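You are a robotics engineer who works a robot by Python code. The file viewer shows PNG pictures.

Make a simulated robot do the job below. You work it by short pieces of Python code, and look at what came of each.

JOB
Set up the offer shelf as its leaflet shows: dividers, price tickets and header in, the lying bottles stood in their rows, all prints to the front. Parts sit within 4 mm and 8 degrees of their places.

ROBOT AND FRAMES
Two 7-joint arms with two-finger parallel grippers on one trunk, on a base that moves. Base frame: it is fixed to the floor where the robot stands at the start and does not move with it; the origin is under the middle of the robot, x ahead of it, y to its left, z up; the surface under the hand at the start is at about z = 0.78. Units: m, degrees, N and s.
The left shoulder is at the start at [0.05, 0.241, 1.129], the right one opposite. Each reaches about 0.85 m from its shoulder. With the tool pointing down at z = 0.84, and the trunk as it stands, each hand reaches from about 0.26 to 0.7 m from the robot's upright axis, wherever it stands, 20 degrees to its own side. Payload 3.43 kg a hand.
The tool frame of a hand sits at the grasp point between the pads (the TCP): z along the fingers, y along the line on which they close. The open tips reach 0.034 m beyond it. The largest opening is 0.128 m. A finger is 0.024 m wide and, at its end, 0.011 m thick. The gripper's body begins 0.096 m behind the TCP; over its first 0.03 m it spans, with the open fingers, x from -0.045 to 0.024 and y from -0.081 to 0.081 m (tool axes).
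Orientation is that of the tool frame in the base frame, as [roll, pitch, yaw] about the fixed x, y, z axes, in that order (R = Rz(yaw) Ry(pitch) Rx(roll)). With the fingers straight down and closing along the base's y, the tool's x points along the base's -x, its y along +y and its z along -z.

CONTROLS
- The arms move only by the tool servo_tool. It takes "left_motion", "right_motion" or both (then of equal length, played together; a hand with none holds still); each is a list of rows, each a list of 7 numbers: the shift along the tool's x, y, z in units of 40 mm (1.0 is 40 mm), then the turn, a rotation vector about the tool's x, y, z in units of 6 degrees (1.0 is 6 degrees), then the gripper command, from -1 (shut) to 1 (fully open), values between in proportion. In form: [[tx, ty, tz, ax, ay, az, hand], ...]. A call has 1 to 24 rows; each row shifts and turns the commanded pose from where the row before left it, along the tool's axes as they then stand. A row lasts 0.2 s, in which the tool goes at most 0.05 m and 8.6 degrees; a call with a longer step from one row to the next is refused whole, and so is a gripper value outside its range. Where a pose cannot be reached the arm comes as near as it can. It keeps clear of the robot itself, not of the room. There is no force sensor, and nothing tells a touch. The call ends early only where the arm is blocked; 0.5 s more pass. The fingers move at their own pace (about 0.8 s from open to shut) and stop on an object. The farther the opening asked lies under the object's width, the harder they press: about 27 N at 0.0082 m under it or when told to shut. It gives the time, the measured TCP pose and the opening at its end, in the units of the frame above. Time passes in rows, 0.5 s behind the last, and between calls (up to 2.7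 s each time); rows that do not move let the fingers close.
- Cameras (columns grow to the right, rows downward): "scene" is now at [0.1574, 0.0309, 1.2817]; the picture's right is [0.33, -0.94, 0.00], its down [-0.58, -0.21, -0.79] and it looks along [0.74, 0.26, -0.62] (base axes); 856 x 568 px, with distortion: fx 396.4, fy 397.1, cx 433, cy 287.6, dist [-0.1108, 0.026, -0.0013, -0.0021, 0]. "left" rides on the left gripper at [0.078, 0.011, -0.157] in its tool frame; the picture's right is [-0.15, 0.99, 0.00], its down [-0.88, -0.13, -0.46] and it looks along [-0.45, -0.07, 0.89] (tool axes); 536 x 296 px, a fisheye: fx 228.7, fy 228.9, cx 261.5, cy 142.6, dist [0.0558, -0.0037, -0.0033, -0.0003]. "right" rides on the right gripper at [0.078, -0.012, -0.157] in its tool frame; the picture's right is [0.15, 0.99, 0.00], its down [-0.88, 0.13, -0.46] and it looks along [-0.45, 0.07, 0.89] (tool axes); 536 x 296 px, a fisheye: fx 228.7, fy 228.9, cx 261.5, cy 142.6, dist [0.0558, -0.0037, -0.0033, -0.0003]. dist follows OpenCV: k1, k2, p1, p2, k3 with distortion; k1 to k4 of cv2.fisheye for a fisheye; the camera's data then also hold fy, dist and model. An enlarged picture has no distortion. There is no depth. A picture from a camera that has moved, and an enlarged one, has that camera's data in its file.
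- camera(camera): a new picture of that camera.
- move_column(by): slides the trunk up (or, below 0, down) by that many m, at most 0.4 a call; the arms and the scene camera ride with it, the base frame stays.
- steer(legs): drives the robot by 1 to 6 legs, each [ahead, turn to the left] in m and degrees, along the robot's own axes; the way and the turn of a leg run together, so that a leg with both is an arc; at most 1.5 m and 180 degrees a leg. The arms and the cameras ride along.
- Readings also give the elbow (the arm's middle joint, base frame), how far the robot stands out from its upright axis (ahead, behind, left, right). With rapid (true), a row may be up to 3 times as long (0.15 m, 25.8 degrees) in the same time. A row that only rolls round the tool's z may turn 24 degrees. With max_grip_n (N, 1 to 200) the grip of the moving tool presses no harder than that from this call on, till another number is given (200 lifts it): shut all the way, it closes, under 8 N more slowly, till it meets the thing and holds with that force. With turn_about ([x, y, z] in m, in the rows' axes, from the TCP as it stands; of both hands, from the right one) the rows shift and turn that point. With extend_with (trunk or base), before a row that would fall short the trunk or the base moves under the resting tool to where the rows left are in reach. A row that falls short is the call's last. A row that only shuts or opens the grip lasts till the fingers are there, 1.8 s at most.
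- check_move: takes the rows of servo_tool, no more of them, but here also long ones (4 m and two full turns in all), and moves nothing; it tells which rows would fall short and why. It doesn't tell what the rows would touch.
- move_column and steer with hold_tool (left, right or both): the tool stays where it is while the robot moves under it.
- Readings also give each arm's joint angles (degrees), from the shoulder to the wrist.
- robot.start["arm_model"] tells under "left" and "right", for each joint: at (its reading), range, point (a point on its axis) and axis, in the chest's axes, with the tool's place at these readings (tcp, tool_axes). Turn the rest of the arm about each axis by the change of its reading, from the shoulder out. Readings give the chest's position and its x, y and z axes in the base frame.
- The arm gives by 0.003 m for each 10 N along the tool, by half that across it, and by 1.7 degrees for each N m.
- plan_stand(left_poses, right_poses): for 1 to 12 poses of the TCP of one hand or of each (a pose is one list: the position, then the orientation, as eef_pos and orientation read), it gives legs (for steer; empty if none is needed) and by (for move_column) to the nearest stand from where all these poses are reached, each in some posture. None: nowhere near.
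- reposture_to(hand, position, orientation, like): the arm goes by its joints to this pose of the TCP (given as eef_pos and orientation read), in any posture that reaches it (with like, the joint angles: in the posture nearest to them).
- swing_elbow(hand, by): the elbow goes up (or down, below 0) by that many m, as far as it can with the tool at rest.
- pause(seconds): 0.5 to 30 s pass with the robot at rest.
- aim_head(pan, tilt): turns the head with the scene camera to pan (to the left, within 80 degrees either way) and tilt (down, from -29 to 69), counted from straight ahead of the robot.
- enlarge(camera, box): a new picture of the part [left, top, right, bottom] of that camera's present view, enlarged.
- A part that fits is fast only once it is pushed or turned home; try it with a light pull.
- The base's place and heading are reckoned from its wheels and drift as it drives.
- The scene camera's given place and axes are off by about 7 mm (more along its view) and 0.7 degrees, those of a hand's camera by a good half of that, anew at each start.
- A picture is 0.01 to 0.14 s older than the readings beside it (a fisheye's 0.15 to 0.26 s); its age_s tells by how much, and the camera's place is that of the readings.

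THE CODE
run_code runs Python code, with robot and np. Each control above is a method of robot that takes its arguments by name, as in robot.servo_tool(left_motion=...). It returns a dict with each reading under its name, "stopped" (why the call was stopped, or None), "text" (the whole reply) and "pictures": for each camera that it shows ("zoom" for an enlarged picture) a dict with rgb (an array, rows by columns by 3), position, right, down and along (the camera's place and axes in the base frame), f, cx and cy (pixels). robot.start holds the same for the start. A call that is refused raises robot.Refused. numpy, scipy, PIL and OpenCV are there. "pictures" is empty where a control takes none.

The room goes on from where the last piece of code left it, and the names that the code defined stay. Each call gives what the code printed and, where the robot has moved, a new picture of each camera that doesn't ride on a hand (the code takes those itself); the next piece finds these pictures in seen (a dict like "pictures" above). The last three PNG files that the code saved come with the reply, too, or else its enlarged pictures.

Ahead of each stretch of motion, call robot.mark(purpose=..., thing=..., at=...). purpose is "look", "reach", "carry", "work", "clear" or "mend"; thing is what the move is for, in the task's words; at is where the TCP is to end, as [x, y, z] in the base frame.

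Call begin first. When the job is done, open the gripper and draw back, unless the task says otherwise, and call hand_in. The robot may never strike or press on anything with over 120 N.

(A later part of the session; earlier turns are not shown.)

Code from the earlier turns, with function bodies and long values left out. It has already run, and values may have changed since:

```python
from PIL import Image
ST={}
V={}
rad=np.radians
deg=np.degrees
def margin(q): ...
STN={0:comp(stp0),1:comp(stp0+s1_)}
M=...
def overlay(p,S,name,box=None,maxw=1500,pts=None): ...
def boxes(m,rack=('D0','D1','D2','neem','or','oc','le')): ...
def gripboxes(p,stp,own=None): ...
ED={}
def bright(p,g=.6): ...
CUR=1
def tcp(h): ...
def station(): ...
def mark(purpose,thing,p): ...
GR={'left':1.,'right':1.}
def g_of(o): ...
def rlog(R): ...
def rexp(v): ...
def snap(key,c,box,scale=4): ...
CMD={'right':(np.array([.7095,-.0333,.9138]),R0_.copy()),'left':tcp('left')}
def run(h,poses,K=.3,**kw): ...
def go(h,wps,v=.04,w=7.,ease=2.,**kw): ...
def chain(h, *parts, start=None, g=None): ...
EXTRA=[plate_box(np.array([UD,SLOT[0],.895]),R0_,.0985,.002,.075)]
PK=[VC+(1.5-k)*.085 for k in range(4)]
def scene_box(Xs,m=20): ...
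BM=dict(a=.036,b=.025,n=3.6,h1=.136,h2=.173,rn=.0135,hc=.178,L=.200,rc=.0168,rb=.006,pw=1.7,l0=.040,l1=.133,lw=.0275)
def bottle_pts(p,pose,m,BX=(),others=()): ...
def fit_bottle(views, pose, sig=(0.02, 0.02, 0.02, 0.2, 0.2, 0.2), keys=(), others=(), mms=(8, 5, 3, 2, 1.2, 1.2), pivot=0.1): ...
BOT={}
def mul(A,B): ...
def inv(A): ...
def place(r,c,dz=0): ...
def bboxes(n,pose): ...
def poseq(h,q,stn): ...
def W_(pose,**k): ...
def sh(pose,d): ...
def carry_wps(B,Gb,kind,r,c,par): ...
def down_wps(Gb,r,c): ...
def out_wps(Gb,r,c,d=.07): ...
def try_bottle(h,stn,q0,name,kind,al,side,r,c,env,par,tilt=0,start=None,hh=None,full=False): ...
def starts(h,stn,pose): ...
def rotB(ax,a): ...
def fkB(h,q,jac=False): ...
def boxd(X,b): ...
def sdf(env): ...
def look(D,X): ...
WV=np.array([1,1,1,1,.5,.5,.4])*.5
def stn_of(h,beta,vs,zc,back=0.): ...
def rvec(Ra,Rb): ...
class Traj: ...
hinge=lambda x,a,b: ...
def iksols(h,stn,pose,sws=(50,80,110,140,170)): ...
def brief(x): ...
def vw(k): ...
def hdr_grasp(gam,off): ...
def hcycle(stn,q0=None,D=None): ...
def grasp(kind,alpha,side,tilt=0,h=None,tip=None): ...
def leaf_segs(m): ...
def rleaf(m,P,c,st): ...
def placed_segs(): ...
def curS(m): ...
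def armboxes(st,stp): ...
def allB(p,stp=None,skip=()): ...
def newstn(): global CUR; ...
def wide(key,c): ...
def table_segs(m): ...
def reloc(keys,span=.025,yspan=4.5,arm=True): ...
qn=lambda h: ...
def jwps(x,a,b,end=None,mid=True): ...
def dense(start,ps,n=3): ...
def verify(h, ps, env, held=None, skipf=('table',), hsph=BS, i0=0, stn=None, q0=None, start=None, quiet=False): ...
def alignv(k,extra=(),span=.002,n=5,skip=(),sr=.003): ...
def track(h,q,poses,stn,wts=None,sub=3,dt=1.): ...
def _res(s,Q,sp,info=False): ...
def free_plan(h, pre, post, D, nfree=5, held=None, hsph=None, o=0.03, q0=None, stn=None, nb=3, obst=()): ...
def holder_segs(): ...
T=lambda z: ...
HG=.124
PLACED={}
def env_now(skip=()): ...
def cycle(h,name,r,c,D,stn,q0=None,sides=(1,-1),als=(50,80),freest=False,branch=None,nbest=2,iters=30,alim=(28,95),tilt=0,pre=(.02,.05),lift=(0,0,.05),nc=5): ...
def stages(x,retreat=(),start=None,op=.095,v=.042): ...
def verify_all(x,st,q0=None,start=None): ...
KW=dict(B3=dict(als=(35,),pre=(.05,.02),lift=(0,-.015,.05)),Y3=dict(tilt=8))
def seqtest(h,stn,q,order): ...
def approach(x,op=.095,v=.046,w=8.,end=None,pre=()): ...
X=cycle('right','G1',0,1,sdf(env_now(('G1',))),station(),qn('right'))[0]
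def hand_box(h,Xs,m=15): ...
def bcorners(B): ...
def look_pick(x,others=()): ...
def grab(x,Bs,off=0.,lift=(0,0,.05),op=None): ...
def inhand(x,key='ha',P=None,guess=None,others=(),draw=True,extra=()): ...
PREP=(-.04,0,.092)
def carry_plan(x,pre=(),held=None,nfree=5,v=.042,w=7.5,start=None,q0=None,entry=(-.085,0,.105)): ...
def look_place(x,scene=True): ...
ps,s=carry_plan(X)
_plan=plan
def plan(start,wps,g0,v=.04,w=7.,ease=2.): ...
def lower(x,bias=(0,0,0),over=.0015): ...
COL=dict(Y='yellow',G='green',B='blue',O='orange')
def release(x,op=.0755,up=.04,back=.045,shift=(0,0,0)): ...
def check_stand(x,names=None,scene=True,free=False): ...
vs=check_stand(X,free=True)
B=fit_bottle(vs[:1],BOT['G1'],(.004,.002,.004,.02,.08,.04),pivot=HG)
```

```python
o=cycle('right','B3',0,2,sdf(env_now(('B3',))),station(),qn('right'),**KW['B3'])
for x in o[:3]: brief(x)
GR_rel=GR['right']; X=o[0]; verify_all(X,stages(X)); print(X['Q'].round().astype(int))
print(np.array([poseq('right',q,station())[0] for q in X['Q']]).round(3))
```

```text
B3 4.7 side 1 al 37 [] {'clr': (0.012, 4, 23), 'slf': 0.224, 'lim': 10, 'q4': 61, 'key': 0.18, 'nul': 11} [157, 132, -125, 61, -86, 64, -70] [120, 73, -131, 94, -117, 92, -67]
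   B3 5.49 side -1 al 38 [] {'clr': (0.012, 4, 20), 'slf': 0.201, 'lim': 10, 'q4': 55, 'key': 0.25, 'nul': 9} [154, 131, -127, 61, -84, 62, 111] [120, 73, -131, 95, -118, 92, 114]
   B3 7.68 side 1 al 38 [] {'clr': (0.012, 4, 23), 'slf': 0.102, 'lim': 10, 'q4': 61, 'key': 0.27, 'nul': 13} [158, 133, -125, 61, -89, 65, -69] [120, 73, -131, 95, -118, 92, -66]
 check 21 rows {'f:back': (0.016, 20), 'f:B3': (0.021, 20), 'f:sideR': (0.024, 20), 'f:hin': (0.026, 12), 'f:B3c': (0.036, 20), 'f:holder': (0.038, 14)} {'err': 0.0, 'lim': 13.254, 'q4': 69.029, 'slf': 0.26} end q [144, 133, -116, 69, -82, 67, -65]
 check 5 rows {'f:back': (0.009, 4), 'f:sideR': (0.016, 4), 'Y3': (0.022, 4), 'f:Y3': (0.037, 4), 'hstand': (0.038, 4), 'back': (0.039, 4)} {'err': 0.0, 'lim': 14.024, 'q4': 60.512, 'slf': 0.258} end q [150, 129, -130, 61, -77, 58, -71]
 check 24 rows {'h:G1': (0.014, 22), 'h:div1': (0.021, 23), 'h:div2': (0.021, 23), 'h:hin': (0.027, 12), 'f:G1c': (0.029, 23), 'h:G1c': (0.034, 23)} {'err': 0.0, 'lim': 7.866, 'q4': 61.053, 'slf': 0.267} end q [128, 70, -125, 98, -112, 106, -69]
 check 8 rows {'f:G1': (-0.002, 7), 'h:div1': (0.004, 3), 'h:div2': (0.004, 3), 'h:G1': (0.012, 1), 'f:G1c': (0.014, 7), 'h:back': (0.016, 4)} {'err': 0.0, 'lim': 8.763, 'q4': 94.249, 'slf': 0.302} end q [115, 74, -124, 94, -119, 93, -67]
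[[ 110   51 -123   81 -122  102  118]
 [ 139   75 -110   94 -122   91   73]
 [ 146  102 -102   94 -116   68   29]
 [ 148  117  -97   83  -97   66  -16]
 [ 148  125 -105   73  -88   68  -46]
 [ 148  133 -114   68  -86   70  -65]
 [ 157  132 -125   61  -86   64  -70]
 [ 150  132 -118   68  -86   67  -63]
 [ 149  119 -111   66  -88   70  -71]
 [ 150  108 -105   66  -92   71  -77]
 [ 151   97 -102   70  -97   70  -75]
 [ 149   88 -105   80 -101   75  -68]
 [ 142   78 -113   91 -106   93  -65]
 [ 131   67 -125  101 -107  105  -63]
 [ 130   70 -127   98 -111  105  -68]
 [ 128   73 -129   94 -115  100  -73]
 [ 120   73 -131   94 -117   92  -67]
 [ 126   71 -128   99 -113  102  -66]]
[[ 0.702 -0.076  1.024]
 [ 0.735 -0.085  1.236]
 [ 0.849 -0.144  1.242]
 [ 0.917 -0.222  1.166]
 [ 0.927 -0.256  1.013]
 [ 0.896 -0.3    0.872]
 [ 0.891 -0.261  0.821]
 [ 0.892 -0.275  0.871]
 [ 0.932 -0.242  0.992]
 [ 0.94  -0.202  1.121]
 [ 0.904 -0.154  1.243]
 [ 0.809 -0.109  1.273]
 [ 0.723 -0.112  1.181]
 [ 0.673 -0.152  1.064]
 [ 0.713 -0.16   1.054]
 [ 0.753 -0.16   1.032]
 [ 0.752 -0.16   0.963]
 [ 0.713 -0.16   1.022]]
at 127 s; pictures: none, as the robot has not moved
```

```python
def seed(h,stn,qa,qb,pa,pb,vias,n):
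    # n joint nodes strictly between two poses, along a way through the given TCP points
    pts=np.array([pa[0],*vias,pb[0]]); s=np.r_[0,np.cumsum(np.linalg.norm(np.diff(pts,axis=0),axis=1))]; out=[]
    for t in np.arange(1,n+1)/(n+1):
        ql=qa+(qb-qa)*t; p=np.array([np.interp(t*s[-1],s,pts[:,i]) for i in range(3)]); R=poseq(h,ql,stn)[1]; c=iksols(h,stn,(p,R),range(30,190,10))
        out.append(min(c,key=lambda q:(np.abs(q-ql)*WV).sum()+2*max(0,10-margin(q))) if c else ql)
    return out
def reseed(x,D,avias=None,cvias=None,q0=None):
    h=x['h']; ig,ie=x['ig'],x['ie']; Q=x['Q'].copy(); stn=x['sp']['stn']; ps=lambda i:poseq(h,Q[i],stn)
    if avias is not None: Q[1:ig-1]=seed(h,stn,Q[0],Q[ig-1],ps(0),ps(ig-1),avias,ig-2)
    if cvias is not None: Q[ig+2:ie]=seed(h,stn,Q[ig+1],Q[ie],ps(ig+1),ps(ie),cvias,ie-ig-2)
    y=x['T'].solve(Q,x['par'],50); return dict(x,**y)
_solve=Traj.solve
def solve2(s,Q,par,iters=40): r=_solve(s,Q,par,iters); r['T']=s; return r
Traj.solve=solve2
D=sdf(env_now(('B3',))); o=cycle('right','B3',0,2,D,station(),qn('right'),**KW['B3'],nbest=1,nc=6)
o2=[reseed(x,D,[(.66,-.25,1.07),(.76,-.42,1.0),(.87,-.40,.92)],[(.89,-.46,.94),(.74,-.45,1.04),(.64,-.28,1.08)]) for x in o]
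for x in o2: brief(x)
X=min(o2,key=lambda x:x['cost']); verify_all(X,stages(X))
print(np.c_[X['Q'].round(),np.array([poseq('right',q,station())[0] for q in X['Q']]).round(3)])
```

```text
B3 4.84 side 1 al 37 [] {'clr': (0.013, 4, 23), 'slf': 0.158, 'lim': 10, 'q4': 60, 'key': 0.25, 'nul': 14} [155, 132, -126, 60, -84, 63, -70] [120, 74, -130, 94, -117, 92, -67]
   B3 4.93 side -1 al 38 [] {'clr': (0.012, 4, 20), 'slf': 0.154, 'lim': 10, 'q4': 61, 'key': 0.22, 'nul': 14} [155, 131, -127, 61, -85, 62, 111] [119, 73, -130, 95, -118, 92, 114]
 check 20 rows {'f:back': (0.016, 18), 'f:B3': (0.021, 19), 'f:sideR': (0.023, 18), 'f:B3c': (0.036, 19), 'f:div2': (0.037, 8), 'back': (0.044, 12)} {'err': 0.0, 'lim': 13.236, 'q4': 68.84, 'slf': 0.259} end q [143, 133, -116, 69, -81, 66, -66]
 check 5 rows {'f:back': (0.009, 4), 'f:sideR': (0.016, 4), 'Y3': (0.021, 4), 'hstand': (0.037, 4), 'f:Y3': (0.037, 4), 'f:div2': (0.039, 4)} {'err': 0.0, 'lim': 13.861, 'q4': 60.31, 'slf': 0.258} end q [150, 129, -130, 60, -76, 58, -71]
 check 30 rows {'h:G1': (0.014, 28), 'h:div1': (0.018, 25), 'h:div2': (0.021, 29), 'h:back': (0.028, 7), 'f:G1c': (0.029, 29), 'h:sideR': (0.032, 12)} {'err': 0.0, 'lim': 4.834, 'q4': 60.673, 'slf': 0.257} end q [119, 72, -113, 97, -115, 109, -70]
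 check 8 rows {'f:G1': (-0.002, 7), 'h:div1': (0.004, 3), 'h:div2': (0.004, 3), 'h:G1': (0.012, 1), 'f:G1c': (0.014, 7), 'h:back': (0.016, 4)} {'err': 0.0, 'lim': 6.223, 'q4': 93.995, 'slf': 0.304} end q [115, 75, -124, 94, -118, 93, -68]
[[ 110.      51.    -123.      81.    -122.     102.     118.       0.702   -0.076    1.024]
 [ 118.      71.    -118.     104.    -115.      94.     100.       0.663   -0.124    1.006]
 [ 122.     101.    -115.     119.    -111.      90.      67.       0.686   -0.228    0.967]
 [ 121.     128.    -101.     119.    -104.      91.      18.       0.74    -0.336    0.957]
 [ 124.     128.    -100.      84.     -96.      83.     -35.       0.886   -0.372    0.928]
 [ 146.     133.    -115.      68.     -83.      68.     -66.       0.896   -0.301    0.871]
 [ 155.     132.    -126.      60.     -84.      63.     -70.       0.891   -0.261    0.821]
 [ 149.     131.    -119.      68.     -84.      66.     -64.       0.892   -0.276    0.871]
 [ 131.     124.    -101.      64.     -89.      84.     -78.       0.927   -0.375    0.923]
 [ 121.     127.     -89.      67.     -91.      96.     -95.       0.911   -0.454    0.947]
 [ 123.     134.     -87.      85.     -85.     103.     -96.       0.831   -0.442    0.977]
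 [ 130.     134.     -93.     108.     -79.      98.     -84.       0.716   -0.348    1.013]
 [ 137.     124.    -109.     114.     -84.      83.     -84.       0.658   -0.242    1.013]
 [ 135.      92.    -114.     103.     -87.      95.     -74.       0.645   -0.187    1.056]
 [ 130.      69.    -123.     101.    -107.     105.     -65.       0.671   -0.153    1.063]
 [ 129.      70.    -126.      97.    -111.     105.     -69.       0.713   -0.16     1.054]
 [ 128.      73.    -127.      94.    -115.     100.     -73.       0.753   -0.16     1.032]
 [ 120.      74.    -130.      94.    -117.      92.     -67.       0.753   -0.16     0.963]
 [ 126.      71.    -127.      98.    -113.     102.     -66.       0.713   -0.16     1.022]]
at 127 s; pictures: none, as the robot has not moved
```

```python
o=cycle('right','B3',0,2,D,station(),qn('right'),sides=(1,),als=(35,),pre=(.095,.012),lift=(0.004,-.015,.05),nbest=1,nc=6)
X=reseed(o[0],D,[(.66,-.25,1.07),(.76,-.42,1.0),(.86,-.42,.94)],[(.89,-.46,.94),(.74,-.45,1.04),(.64,-.28,1.08)]); brief(X)
ps=approach(X,.086); s=verify('right',ps,env_now(),i0=1); assert s>.022
mark('reach','blue bottle',X['sp']['keys'][X['ig']][0]); run('right',ps); Bs=look_pick(X)
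```

```text
B3 4.62 side 1 al 38 [] {'clr': (0.014, 14, 26), 'slf': 0.15, 'lim': 10, 'q4': 61, 'key': 0.28, 'nul': 12} [155, 131, -126, 61, -85, 63, -69] [120, 73, -131, 95, -118, 92, -66]
 check 18 rows {'f:back': (0.02, 15), 'f:sideR': (0.029, 16), 'f:G1c': (0.032, 1), 'f:G1': (0.034, 1), 'hin': (0.045, 9), 'back': (0.046, 11)} {'err': 0.0, 'lim': 12.412, 'q4': 71.928, 'slf': 0.253} end q [139, 135, -108, 72, -82, 71, -65]
Traceback (most recent call last):
  File "code98", line 4, in <module>
    ps=approach(X,.086); s=verify('right',ps,env_now(),i0=1); assert s>.022
                                                                     ^^^^^^
AssertionError
at 127 s; pictures: none, as the robot has not moved
```

```python
K=X['sp']['keys']; Gw=K[X['ig']][:2]; pre=K[X['ig']-1][:2]; Df=sdf(env_now())
y=free_plan('right',[],[sh(pre,(-.005,-.05,.035)),pre,Gw],Df,4,o=.086,nb=2)
if y['info']['clr'][0]<.01 or True:
    Q=y['Q'].copy(); Q[1:5]=X['Q'][1:5]; y=dict(y,**y['T'].solve(Q,[])); print(y['cost'],y['info'])
ps=plan(CMD['right'],[dict(w_,g=g_of(.086)) for w_ in jwps(y,0,y['b']+1)],GR['right'],.044,8.); s=verify('right',ps,env_now(),i0=1); assert s>.025
mark('reach','blue bottle',Gw[0]); run('right',ps); Bs=look_pick(X)
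```

```text
plan 1.89 {'clr': (0.024, 6, 7), 'slf': 0.141, 'lim': 10, 'q4': 61, 'key': 0.15, 'nul': 5} [152, 130, -128, 61, -81, 60, -69]
1.91 {'clr': (0.024, 6, 7), 'slf': 0.148, 'lim': 10, 'q4': 61, 'key': 0.16, 'nul': 6}
 check 19 rows {'f:back': (0.029, 18), 'f:G1c': (0.032, 1), 'f:G1': (0.034, 1), 'f:sideR': (0.035, 18), 'f:div2': (0.035, 8), 'back': (0.045, 11)} {'err': 0.0, 'lim': 9.639, 'q4': 71.928, 'slf': 0.244} end q [138, 134, -109, 72, -81, 71, -65]
right t 130.7 p [ 0.9006 -0.335   0.8927] z [-0.033  0.782 -0.622] x [-0.041  0.621  0.783] open 0.0865 q [141, 134, -108, 71, -84, 73, -65] sw 52 chest z 1.1702 stopped None
   rows 19 err mm [ 6.2 -0.3  0.7] deg [-0.11 -0.46  0.1 ]
 bottle bottom [ 0.8874 -0.1118  0.8023] cap [ 0.8953 -0.3006  0.8039] axis [ 0.042 -0.999  0.009] label [-0.003  0.009  1.   ] [(231, 0.41)]
  seen minus known mm [ 2.5  5.9 -2.8] yaw [-0.1   0.09 -0.44]
at 131 s; pictures: scene, z1.png
```

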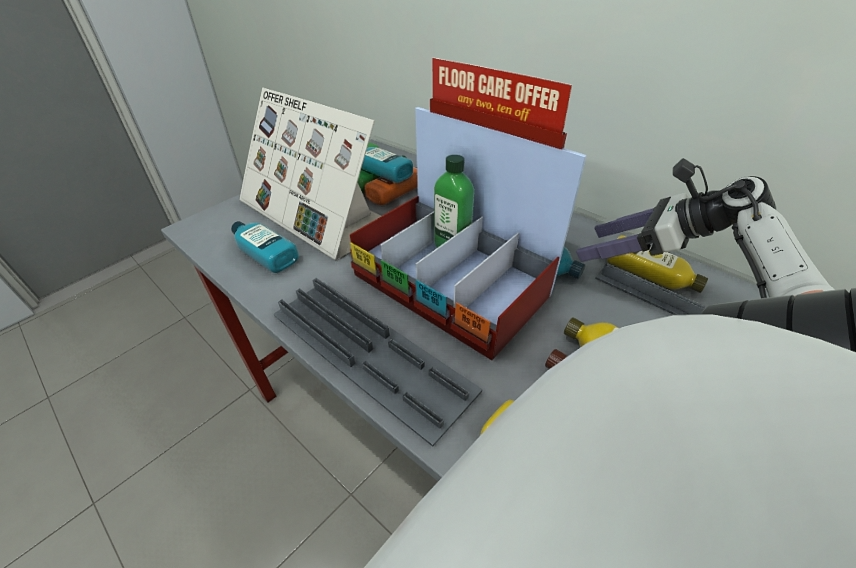

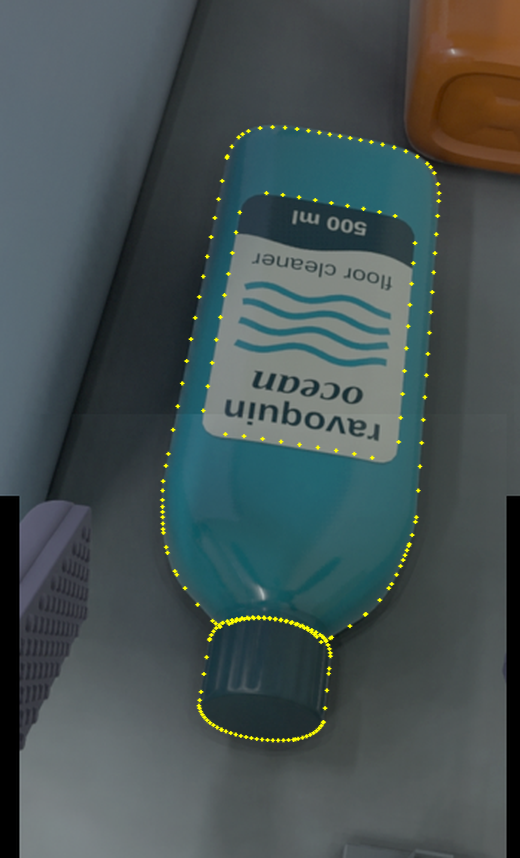

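```python
def carry_plan(x,lift=None,held=None,v=.042,w=7.5,entry=(-.085,0,.105),dv=0.):
    h=x['h']; held=held or x.get('held') or inv(x['sp']['Gb']); P=mul(sh(place(*x['rc']),(0,dv,0)),inv(held)); E=env_now((x['name'],)); ig,ie=x['ig'],x['ie']; K=x['sp']['keys']
    lift=K[ig+1][0]-K[ig][0] if lift is None else np.array(lift); Q=x['Q'][ig:ie+4].copy(); N=len(Q); b=N-4; Q[0]=qn(h)
    keys={1:(*sh(CMD[h],lift),80,16),b:(*sh(P,entry),25,5),b+1:(*sh(P,PREP),80,16),b+2:(*sh(P,(0,0,.07)),80,16),b+3:(*P,80,16)}
    sp=dict(stn=station(),keys=keys,held=held,pres=np.zeros(0)); seg=np.arange(N-1); fr=(seg>=1)&(seg<b); T=Traj(h,N,lambda par:sp,sdf(E),fr,fr,.072,Q[0]); y=T.solve(Q,[]); y.update(h=h,b=b); print(' plan',y['cost'],y['info'])
    wp=jwps(y,0,b+1); wp[-1]['v']=.028; wp[0]['v']=.028; ps=plan(CMD[h],wp,-1,v,w); s=verify(h,[(p,R,g_of(.072)) for p,R,g in ps],E,held,i0=3); x['carry']=y; x['wp']=wp; return ps,s
BOT['B3']=Bs; ps=grab(X,Bs); verify('right',[(p,R,g_of(.086)) for p,R,g in ps],env_now(('B3',))); run('right',ps)
ps,s=carry_plan(X)
```

```text
check 8 rows {'f:back': (0.015, 6), 'Y3': (0.02, 7), 'f:sideR': (0.023, 7), 'back': (0.031, 6), 'sideR': (0.036, 6), 'hstand': (0.037, 7)} {'err': 0.0, 'lim': 13.018, 'q4': 59.812, 'slf': 0.255} end q [151, 128, -132, 60, -77, 57, -70]
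right t 133.4 p [ 0.8891 -0.2548  0.8177] z [-0.03   0.785 -0.618] x [-0.03   0.618  0.786] open 0.0705 q [155, 131, -128, 61, -84, 60, -69] sw 55 chest z 1.1698 stopped None
   rows 8 err mm [-4.2 -0.4 -0.6] deg [ 0.27 -0.16  0.01]
 plan 2.92 {'clr': (0.017, 7, 26), 'slf': 0.178, 'lim': 10, 'q4': 67, 'key': 0.27, 'nul': 12}
 check 29 rows {'h:G1': (0.014, 27), 'h:div1': (0.017, 24), 'h:div2': (0.021, 28), 'h:back': (0.028, 9), 'f:G1c': (0.029, 28), 'h:sideR': (0.032, 11)} {'err': 0.0, 'lim': 6.028, 'q4': 60.674, 'slf': 0.26} end q [125, 70, -120, 98, -114, 107, -69]
at 133 s; pictures: scene
```

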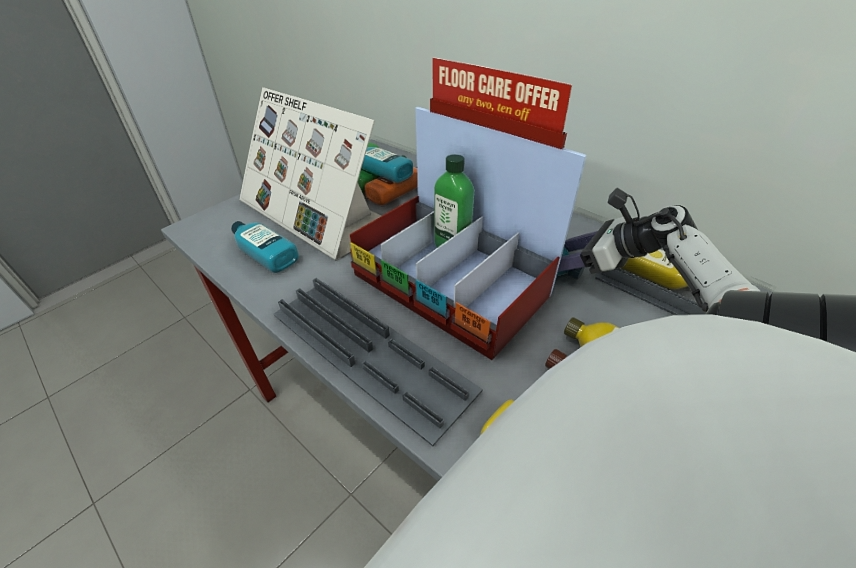

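```python
r=robot.camera(camera='right'); print({k:r[k] for k in r if k in('time_s','right_eef_pos','right_orientation','chest position')},ST['time_s'],ST['right_eef_pos'],ST['right_orientation'])
snap('ha','right',[110,0,420,225],3); B=inhand(X); print(tcp('right')[0],CMD['right'][0])
def segs(start,wps,g,v=.042,w=7.5):
    ps=plan(start,wps,g,v,w)
    if len(ps)<=24: return [ps]
    best=None
    for k in range(1,len(wps)):
        a=_plan(start,wps[:k],g,v,w,1.5); b=_plan(a[-1][:2],wps[k:],a[-1][2],v,w,1.5); m=max(len(a),len(b))
        if best is None or m<best[0]: best=(m,a,b)
    return list(best[1:])
```

```text
{} 133.4 [0.9083, 0.1754, 0.8177] [179.5, -51.8, 120.6]
 bottle bottom [ 0.8841 -0.1153  0.8055] cap [ 0.8909 -0.3041  0.8038] axis [ 0.036 -0.999 -0.009] label [ 0.    -0.009  1.   ] [(140, 0.58)]
  in hand: grip point shift mm [ 1.5 -0.   3.2] turn deg [-0.34 -0.75 -0.3 ]
[ 0.8891 -0.2548  0.8177] [ 0.8921 -0.2546  0.8181]
at 133 s; pictures: z1.png
```

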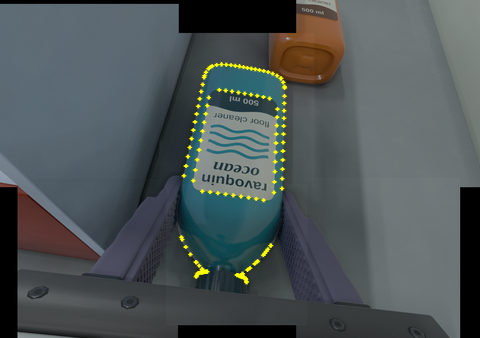

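```python
def carry(x,smin=.012,**kw):
    ps,s=carry_plan(x,**kw); h=x['h']; S=segs(CMD[h],x['wp'],-1)
    if len(S)>1: s=verify(h,[(p,R,g_of(.072)) for p,R,g in sum(S,[])],env_now((x['name'],)),x.get('held') or inv(x['sp']['Gb']),i0=3)
    assert s>smin
    mark('carry',COL[x['name'][0]]+' bottle',mul(place(*x['rc']),x['sp']['Gb'])[0])
    for ps in S: run(h,ps)
def look_place(x,scene=True):
    h=x['h']; r,c=x['rc']; Bg=mul(tcp(h),x.get('held') or inv(x['sp']['Gb'])); hb=list(bboxes('h',Bg).values()); nm=x['name']
    snap('ha',h,[110,0,420,225],3); Pr=alignv('ha',hb,skip=(nm,),span=.004,n=9); gb=gripboxes(V['ha'],STN[CUR])
    B=inhand(x,'ha',Pr,draw=False); x['tool']=Pr['tool']; x['B']=B; P=place(r,c); x['Pr']=Pr
    print('  bottom minus place mm',((B[0]-P[0])*1e3).round(1),'turn',deg(rlog(B[1]@P[1].T)).round(2))
    S=curS(M); ims=[overlay(bright(Pr,.7),{k:S[k] for k in ED['ha']},None,None,640,pts=bottle_pts(Pr,B,BM,gb)[1])]
    if scene:
        snap('sa','scene',scene_box([(u,v,z) for u in(.6,.81) for v in(PK[c]-.1,PK[c]+.1) for z in(.78,1.1)],5),3); oth=[b for n,q in BOT.items() if n!=nm for b in bboxes(n,q).values()]; ab=[(G,c_,hh*[.8,.8,.9]) for G,c_,hh in armboxes(V['sa']['st'],STN[CUR])]
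        Ps=alignv('sa',hb+oth+ab); bx=gripboxes(V['sa'],STN[CUR])[:2]+gripboxes(V['sa'],STN[CUR])[5:7]+boxes(M,())+EXTRA+oth+ab; uv=bottle_pts(Ps,B,BM,bx)[1]
        if len(uv)>30:
            B2=fit_bottle([(Pr,gb),(Ps,bx)],B,(.002,.002,.002,.01,.01,.02),mms=(3,2,1.2,1.2),pivot=HG); print('  with scene',((B2[0]-P[0])*1e3).round(1),'turn',deg(rlog(B2[1]@P[1].T)).round(2))
        ims.append(overlay(bright(Ps,.8),{},None,None,400,pts=uv))
    Image.fromarray(np.hstack([np.pad(i,((0,max(j.shape[0] for j in ims)-i.shape[0]),(0,0),(0,0))) for i in ims])).save('z1.png')
carry(X,dv=-.004); look_place(X)
```

```text
plan 2.93 {'clr': (0.017, 7, 26), 'slf': 0.178, 'lim': 10, 'q4': 67, 'key': 0.27, 'nul': 12}
 check 29 rows {'h:div1': (0.017, 24), 'h:G1': (0.018, 27), 'h:div2': (0.019, 28), 'h:back': (0.028, 9), 'f:G1c': (0.03, 28), 'h:sideR': (0.032, 11)} {'err': 0.0, 'lim': 6.05, 'q4': 60.675, 'slf': 0.261} end q [125, 71, -121, 99, -115, 107, -69]
 check 30 rows {'h:div1': (0.017, 25), 'h:G1': (0.018, 28), 'h:div2': (0.019, 29), 'h:back': (0.026, 9), 'f:G1c': (0.03, 29), 'h:sideR': (0.032, 10)} {'err': 0.0, 'lim': 6.072, 'q4': 60.79, 'slf': 0.261} end q [124, 71, -120, 99, -115, 108, -69]
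right t 137.5 p [ 0.6995 -0.3355  1.0199] z [-0.263  0.52  -0.812] x [-0.798  0.355  0.486] open 0.0705 q [120, 131, -91, 113, -76, 91, -72] sw 61 chest z 1.1705 stopped None
   rows 15 err mm [-0.7 -2.6  1.1] deg [ 0.07  0.09 -0.01]
right t 141.1 p [ 0.7119 -0.1631  1.0512] z [ 0.62   0.003 -0.785] x [-0.785 -0.004 -0.62 ] open 0.0705 q [118, 72, -112, 99, -117, 110, -70] sw 93 chest z 1.1676 stopped None
   rows 15 err mm [-1.6  1.4  0.2] deg [0.34 0.41 0.  ]
   ha shift mm [ 1.  -1.4  0. ] deg [ 0.26  0.   -0.12] n 172 med 0.11
 bottle bottom [ 0.7263 -0.1631  0.911 ] cap [ 0.7274 -0.1648  1.1   ] axis [ 0.006 -0.009  1.   ] label [-1.    -0.003  0.006] [(144, 0.66)]
  in hand: grip point shift mm [ 0.7 -0.2  2.6] turn deg [-0.24 -0.67 -0.01]
  bottom minus place mm [-40.7  -2.6  91.5] turn [0.5  0.33 0.18]
   sa shift mm [ 0.6 -0.7  0.7] deg [-0.01  0.03 -0.05] n 196 med 0.13
 bottle bottom [ 0.7264 -0.1632  0.9115] cap [ 0.7256 -0.1649  1.1005] axis [-0.004 -0.009  1.   ] label [-1.     0.003 -0.004] [(147, 0.55), (118, 0.46)]
  with scene [-40.6  -2.7  92. ] turn [ 0.51 -0.23 -0.18]
at 141 s; pictures: scene, z1.png
```

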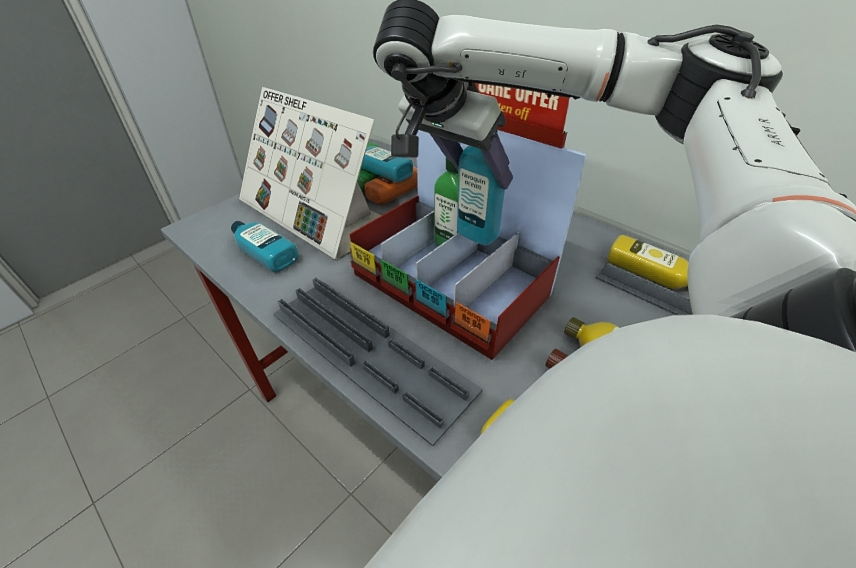

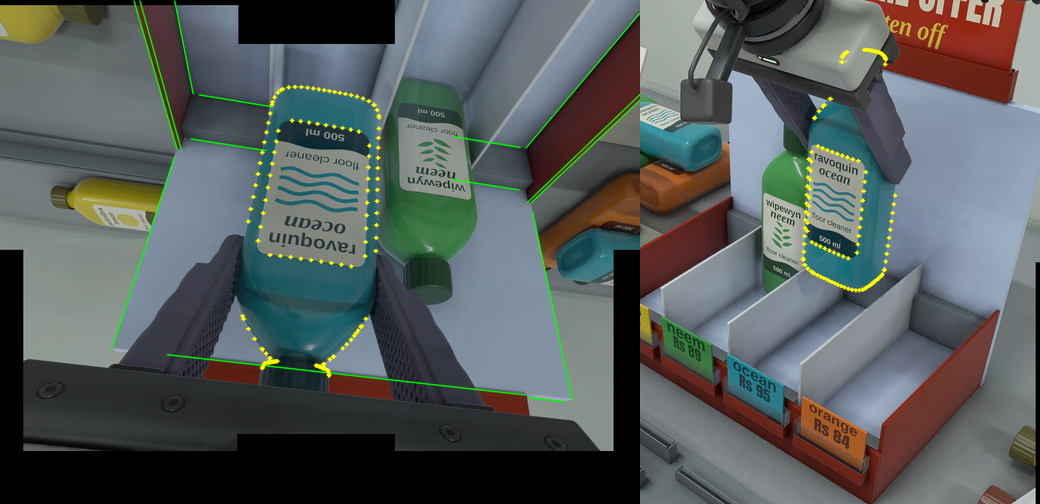

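```python
lower(X,(-.0012,-.0012,0)); look_place(X,False)
```

```text
right t 143.1 p [ 0.7508 -0.1623  0.9593] z [ 0.631 -0.006 -0.776] x [-0.776 -0.01  -0.631] open 0.0705 q [109, 74, -118, 95, -122, 96, -67] sw 100 chest z 1.1708 stopped None
   rows 9 err mm [-0.8 -0.5  1.1] deg [-0.38 -0.48  0.19]
   ha shift mm [ 0.2 -0.7 -0.9] deg [-0.17 -0.12 -0.07] n 101 med 0.17
 bottle bottom [ 0.7666 -0.1644  0.8185] cap [ 0.7645 -0.1626  1.0075] axis [-0.011  0.01   1.   ] label [-1.     0.001 -0.011] [(143, 0.58)]
  in hand: grip point shift mm [ 0.9 -0.   2.6] turn deg [-0.23 -0.62 -0.19]
  bottom minus place mm [-0.4 -3.9 -1. ] turn [-0.56 -0.64 -0.06]
at 143 s; pictures: scene, z1.png
```

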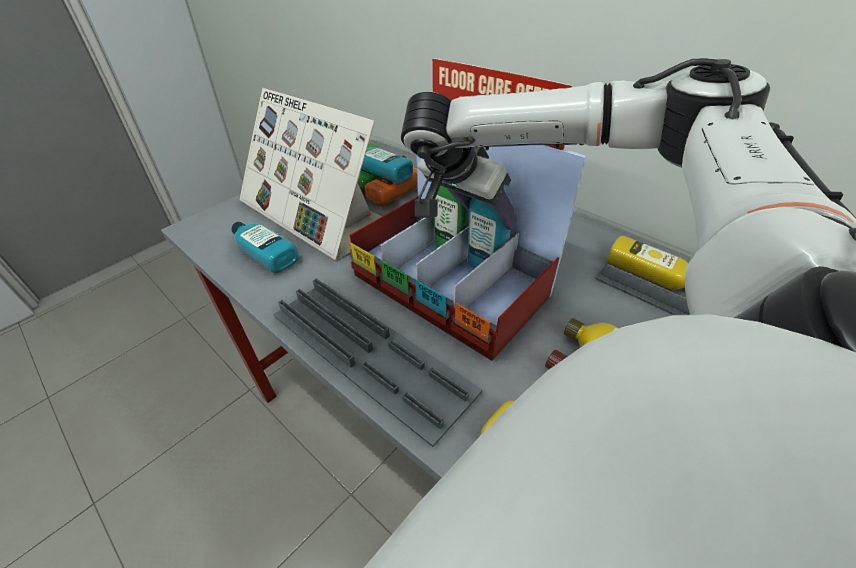

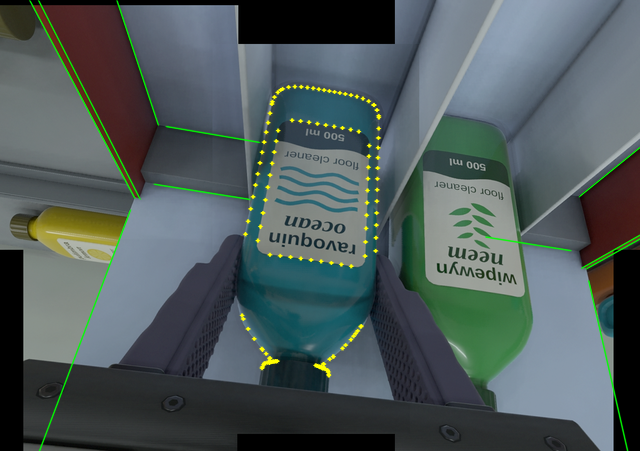

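```python
look_place(X,True)
Pr=X['Pr']; gb=gripboxes(V['ha'],STN[CUR])+boxes(M,())+EXTRA
B=fit_bottle([(Pr,gb)],BOT['G1'],(.005,.005,.001,.02,.02,.05),others=[X['B']],mms=(4,2,1.2,1.2),pivot=0.); print('G1',(B[0]-place(0,1)[0])*1e3)
```

```text
ha shift mm [ 0.2 -0.7 -0.9] deg [-0.18 -0.14 -0.09] n 101 med 0.2
 bottle bottom [ 0.7667 -0.1644  0.8184] cap [ 0.7648 -0.1625  1.0073] axis [-0.01  0.01  1.  ] label [-1.     0.002 -0.01 ] [(142, 0.63)]
  in hand: grip point shift mm [ 0.6 -0.   2.5] turn deg [-0.24 -0.72 -0.24]
  bottom minus place mm [-0.3 -3.9 -1.1] turn [-0.56 -0.55 -0.13]
   sa shift mm [ 0.1 -0.5  0.5] deg [-0.02 -0.01 -0.06] n 156 med 0.19
 bottle bottom [ 0.7664 -0.1643  0.819 ] cap [ 0.7627 -0.1627  1.0079] axis [-0.02   0.009  1.   ] label [-1.     0.005 -0.02 ] [(143, 0.58), (63, 0.67)]
  with scene [-0.6 -3.8 -0.5] turn [-0.5  -1.12 -0.3 ]
 bottle bottom [ 0.7691 -0.076   0.8189] cap [ 0.7698 -0.0756  1.0079] axis [0.004 0.002 1.   ] label [-1.     0.002  0.004] [(78, 0.19)]
G1 [ 2.062  -0.5152 -0.5779]
at 143 s; pictures: z1.png
```

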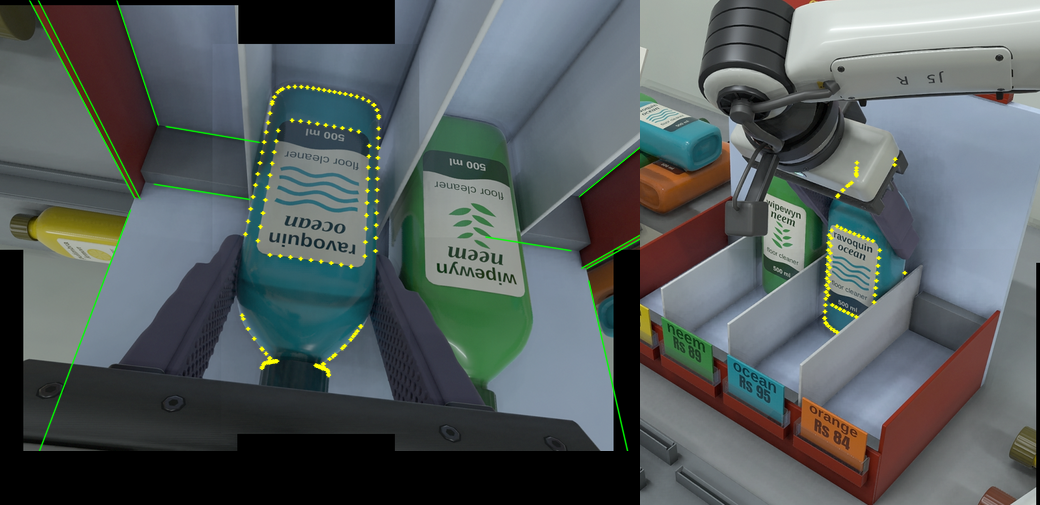

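```python
def nudge(x,d,dz,rot=(0,0,0),v=.005):
    # shift and turn about the bottle's foot
    h=x['h']; p,R=CMD[h]; b=x['B'][0]; Rr=rexp(rad(np.array(rot,float))); return (b+Rr@(p-b)+np.array([d[0],d[1],dz]),Rr@R)
mark('mend','blue bottle',X['P'][0]); p1=nudge(X,(-.0003,.0028),.0065,(.3,.3,0))
go('right',[W_(sh(CMD['right'],(0,0,.0065)),v=.006,b=.002),W_(p1,v=.004)],ease=1.,K=0); look_place(X,False)
```

```text
right t 144.1 p [ 0.7527 -0.1591  0.9643] z [ 0.625 -0.007 -0.78 ] x [-0.78  -0.008 -0.625] open 0.0705 q [109, 74, -118, 94, -121, 96, -68] sw 100 chest z 1.1707 stopped None
   rows 3 err mm [ 0.7  0.6 -0.5] deg [-0.68 -0.37  0.1 ]
   ha shift mm [-0.8 -1.3  0.2] deg [-0.07 -0.36 -0.01] n 106 med 0.14
 bottle bottom [ 0.7669 -0.1614  0.8247] cap [ 0.7647 -0.16    1.0137] axis [-0.011  0.008  1.   ] label [-1.    -0.002 -0.011] [(144, 0.53)]
  in hand: grip point shift mm [ 1.5 -0.1  2.9] turn deg [-0.26 -0.45  0.05]
  bottom minus place mm [-0.1 -0.9  5.2] turn [-0.44 -0.66  0.14]
at 144 s; pictures: scene, z1.png
```

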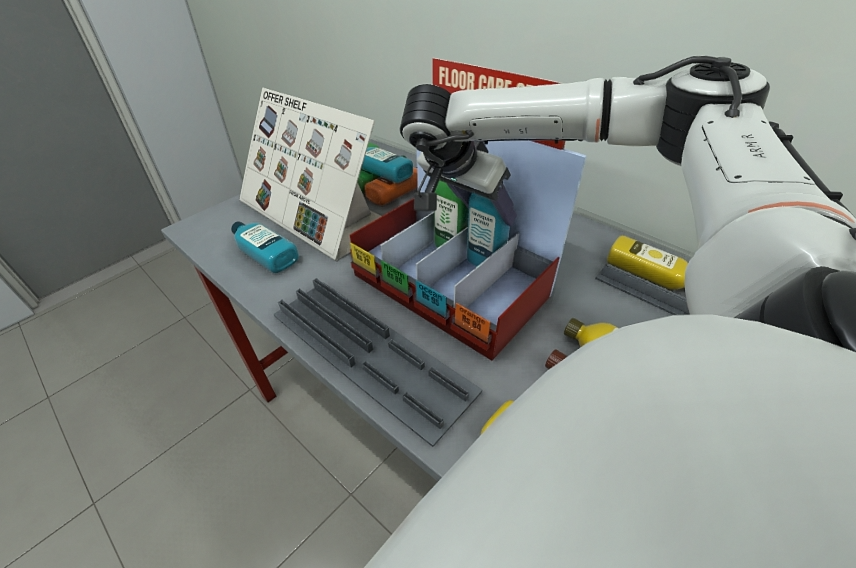

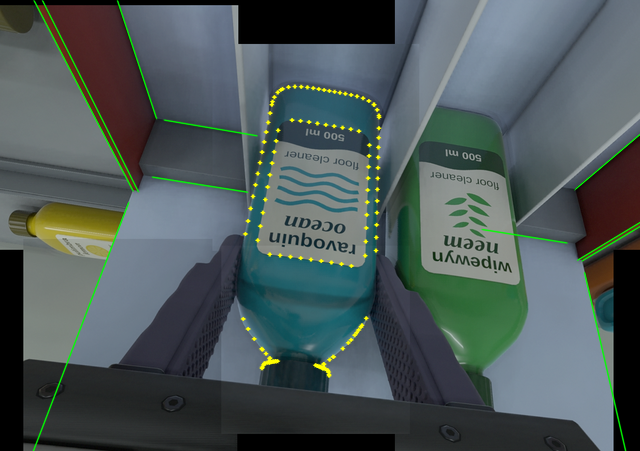

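```python
def setdown(x,bias=(0,0),over=.001):
    h=x['h']; P=place(*x['rc']); d=P[0]+[bias[0],bias[1],0]-x['B'][0]; print('  set down by mm',(d*1e3).round(1)); assert np.abs(d[:2]).max()<.005 and -.015<d[2]<.001
    mark('carry',COL[x['name'][0]]+' bottle',CMD[h][0]+d); p=CMD[h]
    return chain(h,[W_(sh(p,(d[0],d[1],d[2]*.4)),v=.005,b=.001),W_(sh(p,(d[0],d[1],d[2]-over)),v=.005),dict(ease=1.)])
def release(x,pre=(),op=.075,up=.04,back=.045,dv=0.):
    h=x['h']; P=pre[-1][:2] if len(pre) else CMD[h]; end=sh(P,(-back,dv,up+.025))
    if len(pre): run(h,list(pre),K=0)
    mark('clear',COL[x['name'][0]]+' bottle',end[0])
    run(h,chain(h,g_of(op),[W_(sh(P,(0,dv,.004)),v=.008,b=.002),W_(sh(P,(-.004,dv,up)),v=.022,b=.015),W_(end,v=.03),dict(ease=1.5)]),K=.3)
    BOT[x['name']]=place(*x['rc']); PLACED[x['name']]=x['rc']
release(X,setdown(X,(-.0003,-.0012)),dv=-.001); vs=check_stand(X,['G1','B3'])
```

```text
set down by mm [-0.2 -0.3 -5.2]
right t 144.9 p [ 0.7515 -0.1597  0.958 ] z [ 0.628 -0.008 -0.778] x [-0.778 -0.01  -0.628] open 0.0705 q [109, 74, -118, 95, -122, 96, -67] sw 100 chest z 1.1707 stopped None
   rows 3 err mm [-0.4  0.4 -0.6] deg [-0.76 -0.58  0.13]
right t 147.3 p [ 0.7063 -0.162   1.0248] z [ 0.628 -0.008 -0.778] x [-0.778 -0.01  -0.628] open 0.0753 q [114, 72, -112, 100, -118, 108, -66] sw 95 chest z 1.1707 stopped None
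   rows 7 err mm [-0.5 -0.9  1.2] deg [-0.76 -0.58  0.13]
   ha shift mm [-0.1 -0.1 -0.6] deg [ 0.09 -0.06  0.05] n 157 med 0.1
   sa shift mm [ 0.3 -0.4  0.4] deg [-0.03 -0.   -0.05] n 229 med 0.13
 bottle bottom [ 0.7693 -0.0735  0.8192] cap [ 0.7693 -0.0734  1.0082] axis [0. 0. 1.] label [-1.     0.003  0.   ] [(100, 0.41), (64, 0.13)]
   G1 off mm [ 2.3  2.  -0.3] yaw -0.2
 bottle bottom [ 0.7662 -0.1607  0.819 ] cap [ 0.7661 -0.1606  1.008 ] axis [-0.001  0.001  1.   ] label [-1.     0.003 -0.001] [(221, 0.38), (79, 0.23)]
   B3 off mm [-0.8 -0.2 -0.5] yaw -0.2
at 147 s; pictures: scene, z1.png
```

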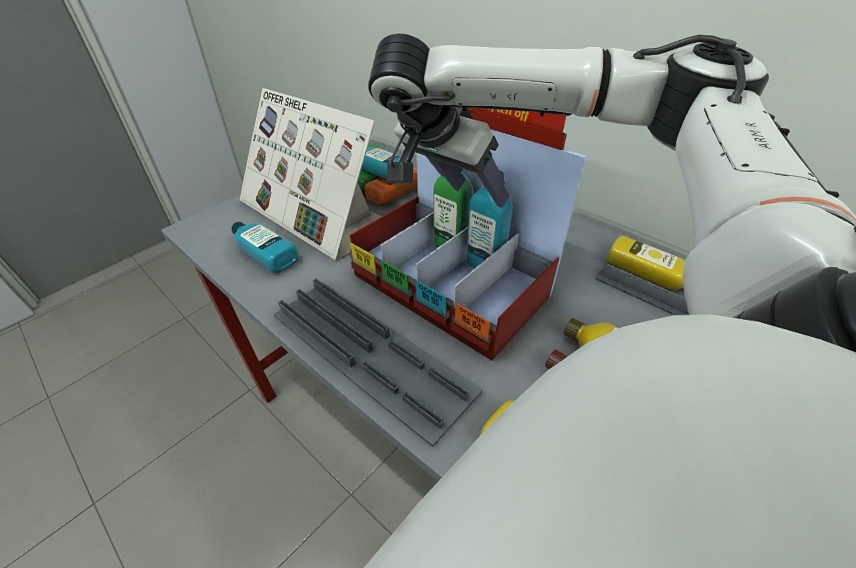

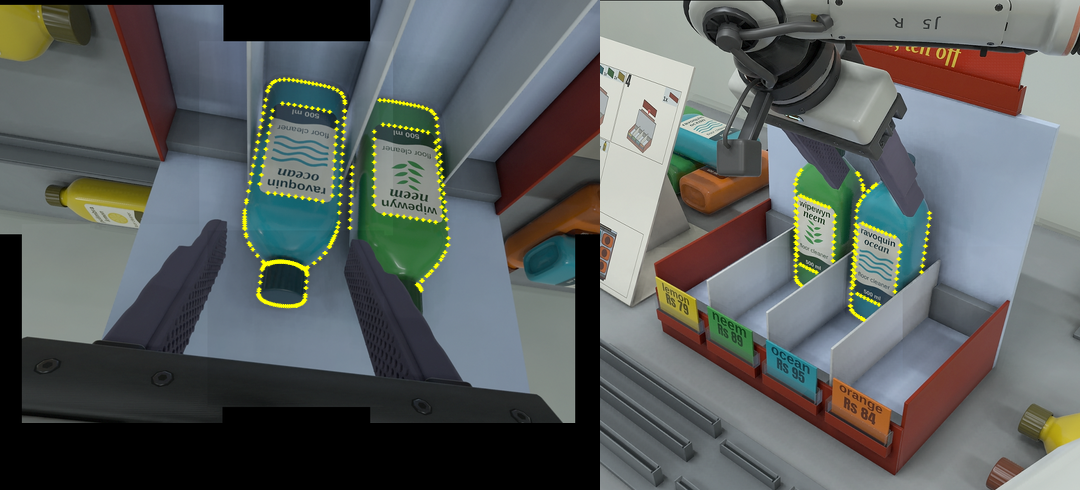

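```python
def choose(h,name,r,c,n=3,**kw):
    o=cycle(h,name,r,c,sdf(env_now((name,))),station(),qn(h),**{**KW.get(name,{}),**kw})
    for x in o[:n]: brief(x)
    return o
def go_pre(x,op=.095,smin=.025,others=(),off=0.,look=True):
    h=x['h']; K=x['sp']['keys']; ig=x['ig']; pre=K[ig-1][:2]; pre=(pre[0]+BOT[x['name']][1][:,1]*off,pre[1])
    S=segs(CMD[h],[dict(w_,g=g_of(op)) for w_ in jwps(x,0,ig-1,pre)],GR[h],.044,8.); s=verify(h,sum(S,[]),env_now(),i0=2); assert s>smin
    mark('reach',COL[x['name'][0]]+' bottle',K[ig][0])
    for ps in S: run(h,ps)
    if look: return look_pick(x,others)
o=choose('right','Y2',0,0); X=o[0]; GR_rel=GR['right']; verify_all(X,stages(X,op=.078))
```

```text
Y2 3.95 side -1 al 81 [] {'clr': (0.014, 13, 27), 'slf': 0.142, 'lim': 11, 'q4': 26, 'key': 0.12, 'nul': 7} [103, 122, -117, 109, -103, 87, -6] [79, 23, -126, 26, 41, -87, -64]
   Y2 4.19 side -1 al 80 [] {'clr': (0.014, 13, 27), 'slf': 0.139, 'lim': 11, 'q4': 28, 'key': 0.15, 'nul': 7} [106, 122, -118, 109, -104, 89, -6] [79, 25, -121, 28, -142, 88, 115]
   Y2 8.12 side 1 al 78 [] {'clr': (0.014, 13, 27), 'slf': 0.093, 'lim': 9, 'q4': 31, 'key': 0.2, 'nul': 4} [46, 113, -85, 107, 96, -64, -3] [61, 24, -42, 31, -30, -90, 96]
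 check 17 rows {'f:O1': (0.033, 16), 'f:Y2': (0.034, 16), 'f:sideR': (0.036, 12), 'f:div2': (0.037, 8), 'back': (0.045, 12), 'f:O1c': (0.046, 16)} {'err': 0.0, 'lim': 8.241, 'q4': 99.673, 'slf': 0.276} end q [101, 123, -102, 112, -97, 97, -6]
 check 5 rows {'f:O1': (-0.003, 4), 'f:O1c': (0.016, 4), 'back': (0.047, 1), 'holder': (0.07, 0), 'hin': (0.075, 0), 'sideR': (0.076, 4)} {'err': 0.0, 'lim': 17.137, 'q4': 109.403, 'slf': 0.29} end q [99, 121, -115, 109, -101, 84, -6]
 check 36 rows {'hin': (-0.024, 21), 'f:hin': (-0.011, 21), 'holder': (0.006, 22), 'h:G1': (0.013, 35), 'f:holder': (0.02, 22), 'h:sideR': (0.02, 4)} {'err': 0.227, 'lim': 5.748, 'q4': 46.806, 'slf': 0.236} end q [93, 29, -125, 47, -140, 100, 114]
 check 8 rows {'f:G1': (-0.0, 7), 'h:sideL': (0.004, 7), 'h:div0': (0.004, 3), 'h:G1': (0.01, 1), 'f:G1c': (0.016, 5), 'h:back': (0.016, 4)} {'err': 0.0, 'lim': 14.799, 'q4': 25.537, 'slf': 0.221} end q [78, 23, -124, 26, -141, 87, 115]
at 147 s; pictures: none, as the robot has not moved
```

```python
def choose(h,name,r,c,n=3,**kw):
    o=cycle(h,name,r,c,sdf(env_now((name,))),station(),qn(h),**{'nbest':3,**KW.get(name,{}),**kw}); o=[x for x in o if (np.sign(x['Q'][:,5])==np.sign(x['Q'][0,5])).all()] or o
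    for x in o[:n]: brief(x)
    return o
X=o[1]; verify_all(X,stages(X,op=.078)); print(np.c_[X['Q'].round(),np.array([poseq('right',q,station())[0] for q in X['Q']]).round(3)])
```

```text
check 17 rows {'f:O1': (0.033, 16), 'f:Y2': (0.034, 16), 'f:sideR': (0.035, 12), 'back': (0.045, 16), 'f:div2': (0.045, 8), 'f:O1c': (0.046, 16)} {'err': 0.0, 'lim': 8.25, 'q4': 99.729, 'slf': 0.277} end q [101, 121, -103, 112, -97, 98, -6]
 check 5 rows {'f:O1': (-0.003, 4), 'f:O1c': (0.015, 4), 'back': (0.045, 0), 'holder': (0.068, 0), 'sideR': (0.072, 4), 'hin': (0.073, 0)} {'err': 0.0, 'lim': 15.887, 'q4': 108.749, 'slf': 0.293} end q [98, 120, -115, 109, -101, 85, -5]
 check 34 rows {'h:G1': (0.013, 33), 'h:leaf': (0.019, 27), 'h:hin': (0.02, 21), 'h:div0': (0.021, 33), 'h:back': (0.025, 6), 'f:G1c': (0.027, 33)} {'err': 0.0, 'lim': 12.192, 'q4': 47.267, 'slf': 0.238} end q [94, 29, -124, 47, -139, 100, 113]
 check 8 rows {'f:G1': (-0.0, 7), 'h:sideL': (0.004, 7), 'h:div0': (0.004, 3), 'h:G1': (0.01, 1), 'f:G1c': (0.016, 5), 'h:back': (0.016, 4)} {'err': 0.0, 'lim': 14.362, 'q4': 27.367, 'slf': 0.224} end q [79, 24, -123, 27, -140, 88, 115]
[[ 114.      72.    -112.     100.    -118.     108.     -66.       0.706   -0.163    1.023]
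 [ 112.      80.    -107.     109.    -106.      96.     -43.       0.639   -0.168    0.995]
 [ 112.      93.    -106.     116.    -101.      93.     -28.       0.645   -0.223    0.97 ]
 [ 112.     108.    -104.     122.    -101.      94.     -17.       0.663   -0.286    0.956]
 [ 110.     120.    -103.     124.    -102.      95.     -10.       0.695   -0.354    0.929]
 [ 106.     122.    -105.     112.    -100.     101.      -6.       0.738   -0.427    0.897]
 [ 106.     122.    -118.     109.    -104.      89.      -6.       0.738   -0.43     0.828]
 [ 106.     123.    -109.     112.    -101.      98.      -7.       0.738   -0.43     0.878]
 [ 113.     128.     -88.     108.    -107.      94.     -14.       0.837   -0.391    0.998]
 [ 123.     125.     -81.      98.    -108.      82.      -8.       0.911   -0.346    1.097]
 [ 131.     111.     -90.      92.    -111.      62.      17.       0.909   -0.201    1.199]
 [ 122.      80.    -106.      72.    -140.      39.      69.       0.886    0.       1.255]
 [ 115.      45.    -109.      51.    -137.      74.      86.       0.762    0.075    1.227]
 [  95.      27.    -119.      49.    -141.     104.     112.       0.665    0.017    1.055]
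 [  93.      30.    -121.      47.    -142.     101.     112.       0.704    0.01     1.039]
 [  89.      31.    -122.      41.    -143.      94.     112.       0.743    0.01     1.017]
 [  79.      25.    -121.      28.    -142.      88.     115.       0.743    0.009    0.948]
 [  89.      28.    -121.      43.    -142.      99.     114.       0.704    0.01     1.007]]
at 147 s; pictures: none, as the robot has not moved
```

```python
print(X['name'],X['rc'],station(), tcp('right')[0])
brief(X)
D=sdf(env_now(('Y2',)))
Xr=reseed(X,D,None,[(.68,-.42,1.0),(.60,-.2,1.05)])
brief(Xr)
print(np.array([poseq('right',q,station())[0] for q in Xr['Q']]).round(3)); print(Xr['Q'].round().astype(int))
GR_rel=GR['right']; verify_all(Xr,stages(Xr,op=.078))
```

```text
Y2 (0, 0) [ 0.1662 -0.6159 92.786   1.1707] [ 0.7063 -0.162   1.0248]
   Y2 4.19 side -1 al 80 [] {'clr': (0.014, 13, 27), 'slf': 0.139, 'lim': 11, 'q4': 28, 'key': 0.15, 'nul': 7} [106, 122, -118, 109, -104, 89, -6] [79, 25, -121, 28, -142, 88, 115]
   Y2 2.5 side -1 al 80 [] {'clr': (0.014, 13, 27), 'slf': 0.139, 'lim': 11, 'q4': 28, 'key': 0.11, 'nul': 6} [106, 122, -118, 109, -104, 89, -6] [80, 24, -125, 28, -138, 87, 116]
[[ 0.706 -0.163  1.023]
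 [ 0.638 -0.166  0.994]
 [ 0.644 -0.22   0.969]
 [ 0.661 -0.285  0.955]
 [ 0.693 -0.354  0.93 ]
 [ 0.738 -0.427  0.897]
 [ 0.738 -0.43   0.828]
 [ 0.738 -0.43   0.878]
 [ 0.723 -0.35   0.947]
 [ 0.666 -0.271  0.986]
 [ 0.651 -0.176  1.021]
 [ 0.657 -0.082  1.044]
 [ 0.668 -0.006  1.064]
 [ 0.663  0.013  1.052]
 [ 0.703  0.01   1.039]
 [ 0.743  0.01   1.017]
 [ 0.743  0.009  0.948]
 [ 0.704  0.01   1.007]]
[[ 114   72 -112  100 -118  108  -66]
 [ 112   79 -107  109 -106   96  -42]
 [ 112   92 -106  115 -101   93  -28]
 [ 112  107 -104  122 -100   94  -16]
 [ 110  120 -103  124 -102   95   -9]
 [ 106  122 -105  112  -99  101   -6]
 [ 106  122 -118  109 -104   89   -6]
 [ 105  123 -108  111 -101   98   -7]
 [ 112  121 -100  117  -99   96    6]
 [ 117  108 -101  118  -94   94   33]
 [ 117   88 -103  107  -97   93   58]
 [ 114   67 -106   91 -107   93   78]
 [ 109   47 -112   72 -122   95   94]
 [  96   27 -124   51 -137  104  114]
 [  94   29 -125   47 -139  100  114]
 [  90   30 -126   41 -139   94  113]
 [  80   24 -125   28 -138   87  116]
 [  90   27 -125   43 -138   98  116]]
 check 17 rows {'f:O1': (0.033, 16), 'f:sideR': (0.034, 12), 'f:Y2': (0.034, 16), 'f:div2': (0.044, 9), 'back': (0.045, 13), 'f:O1c': (0.046, 16)} {'err': 0.0, 'lim': 8.248, 'q4': 99.712, 'slf': 0.278} end q [101, 122, -103, 112, -97, 98, -6]
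 check 5 rows {'f:O1': (-0.003, 4), 'f:O1c': (0.015, 4), 'back': (0.045, 0), 'holder': (0.068, 0), 'sideR': (0.073, 4), 'hin': (0.073, 0)} {'err': 0.0, 'lim': 16.028, 'q4': 108.794, 'slf': 0.293} end q [98, 120, -115, 109, -101, 85, -5]
 check 22 rows {'h:G1': (0.013, 21), 'h:sideR': (0.021, 4), 'h:div0': (0.021, 21), 'h:O1': (0.021, 4), 'f:G1c': (0.027, 21), 'h:G1c': (0.032, 21)} {'err': 0.0, 'lim': 12.102, 'q4': 47.238, 'slf': 0.237} end q [94, 29, -125, 47, -139, 100, 114]
 check 8 rows {'f:G1': (-0.0, 7), 'h:sideL': (0.004, 7), 'h:div0': (0.004, 3), 'h:G1': (0.01, 1), 'f:G1c': (0.016, 5), 'h:back': (0.016, 4)} {'err': 0.0, 'lim': 14.775, 'q4': 27.253, 'slf': 0.224} end q [79, 24, -123, 27, -140, 88, 115]
at 147 s; pictures: none, as the robot has not moved
```

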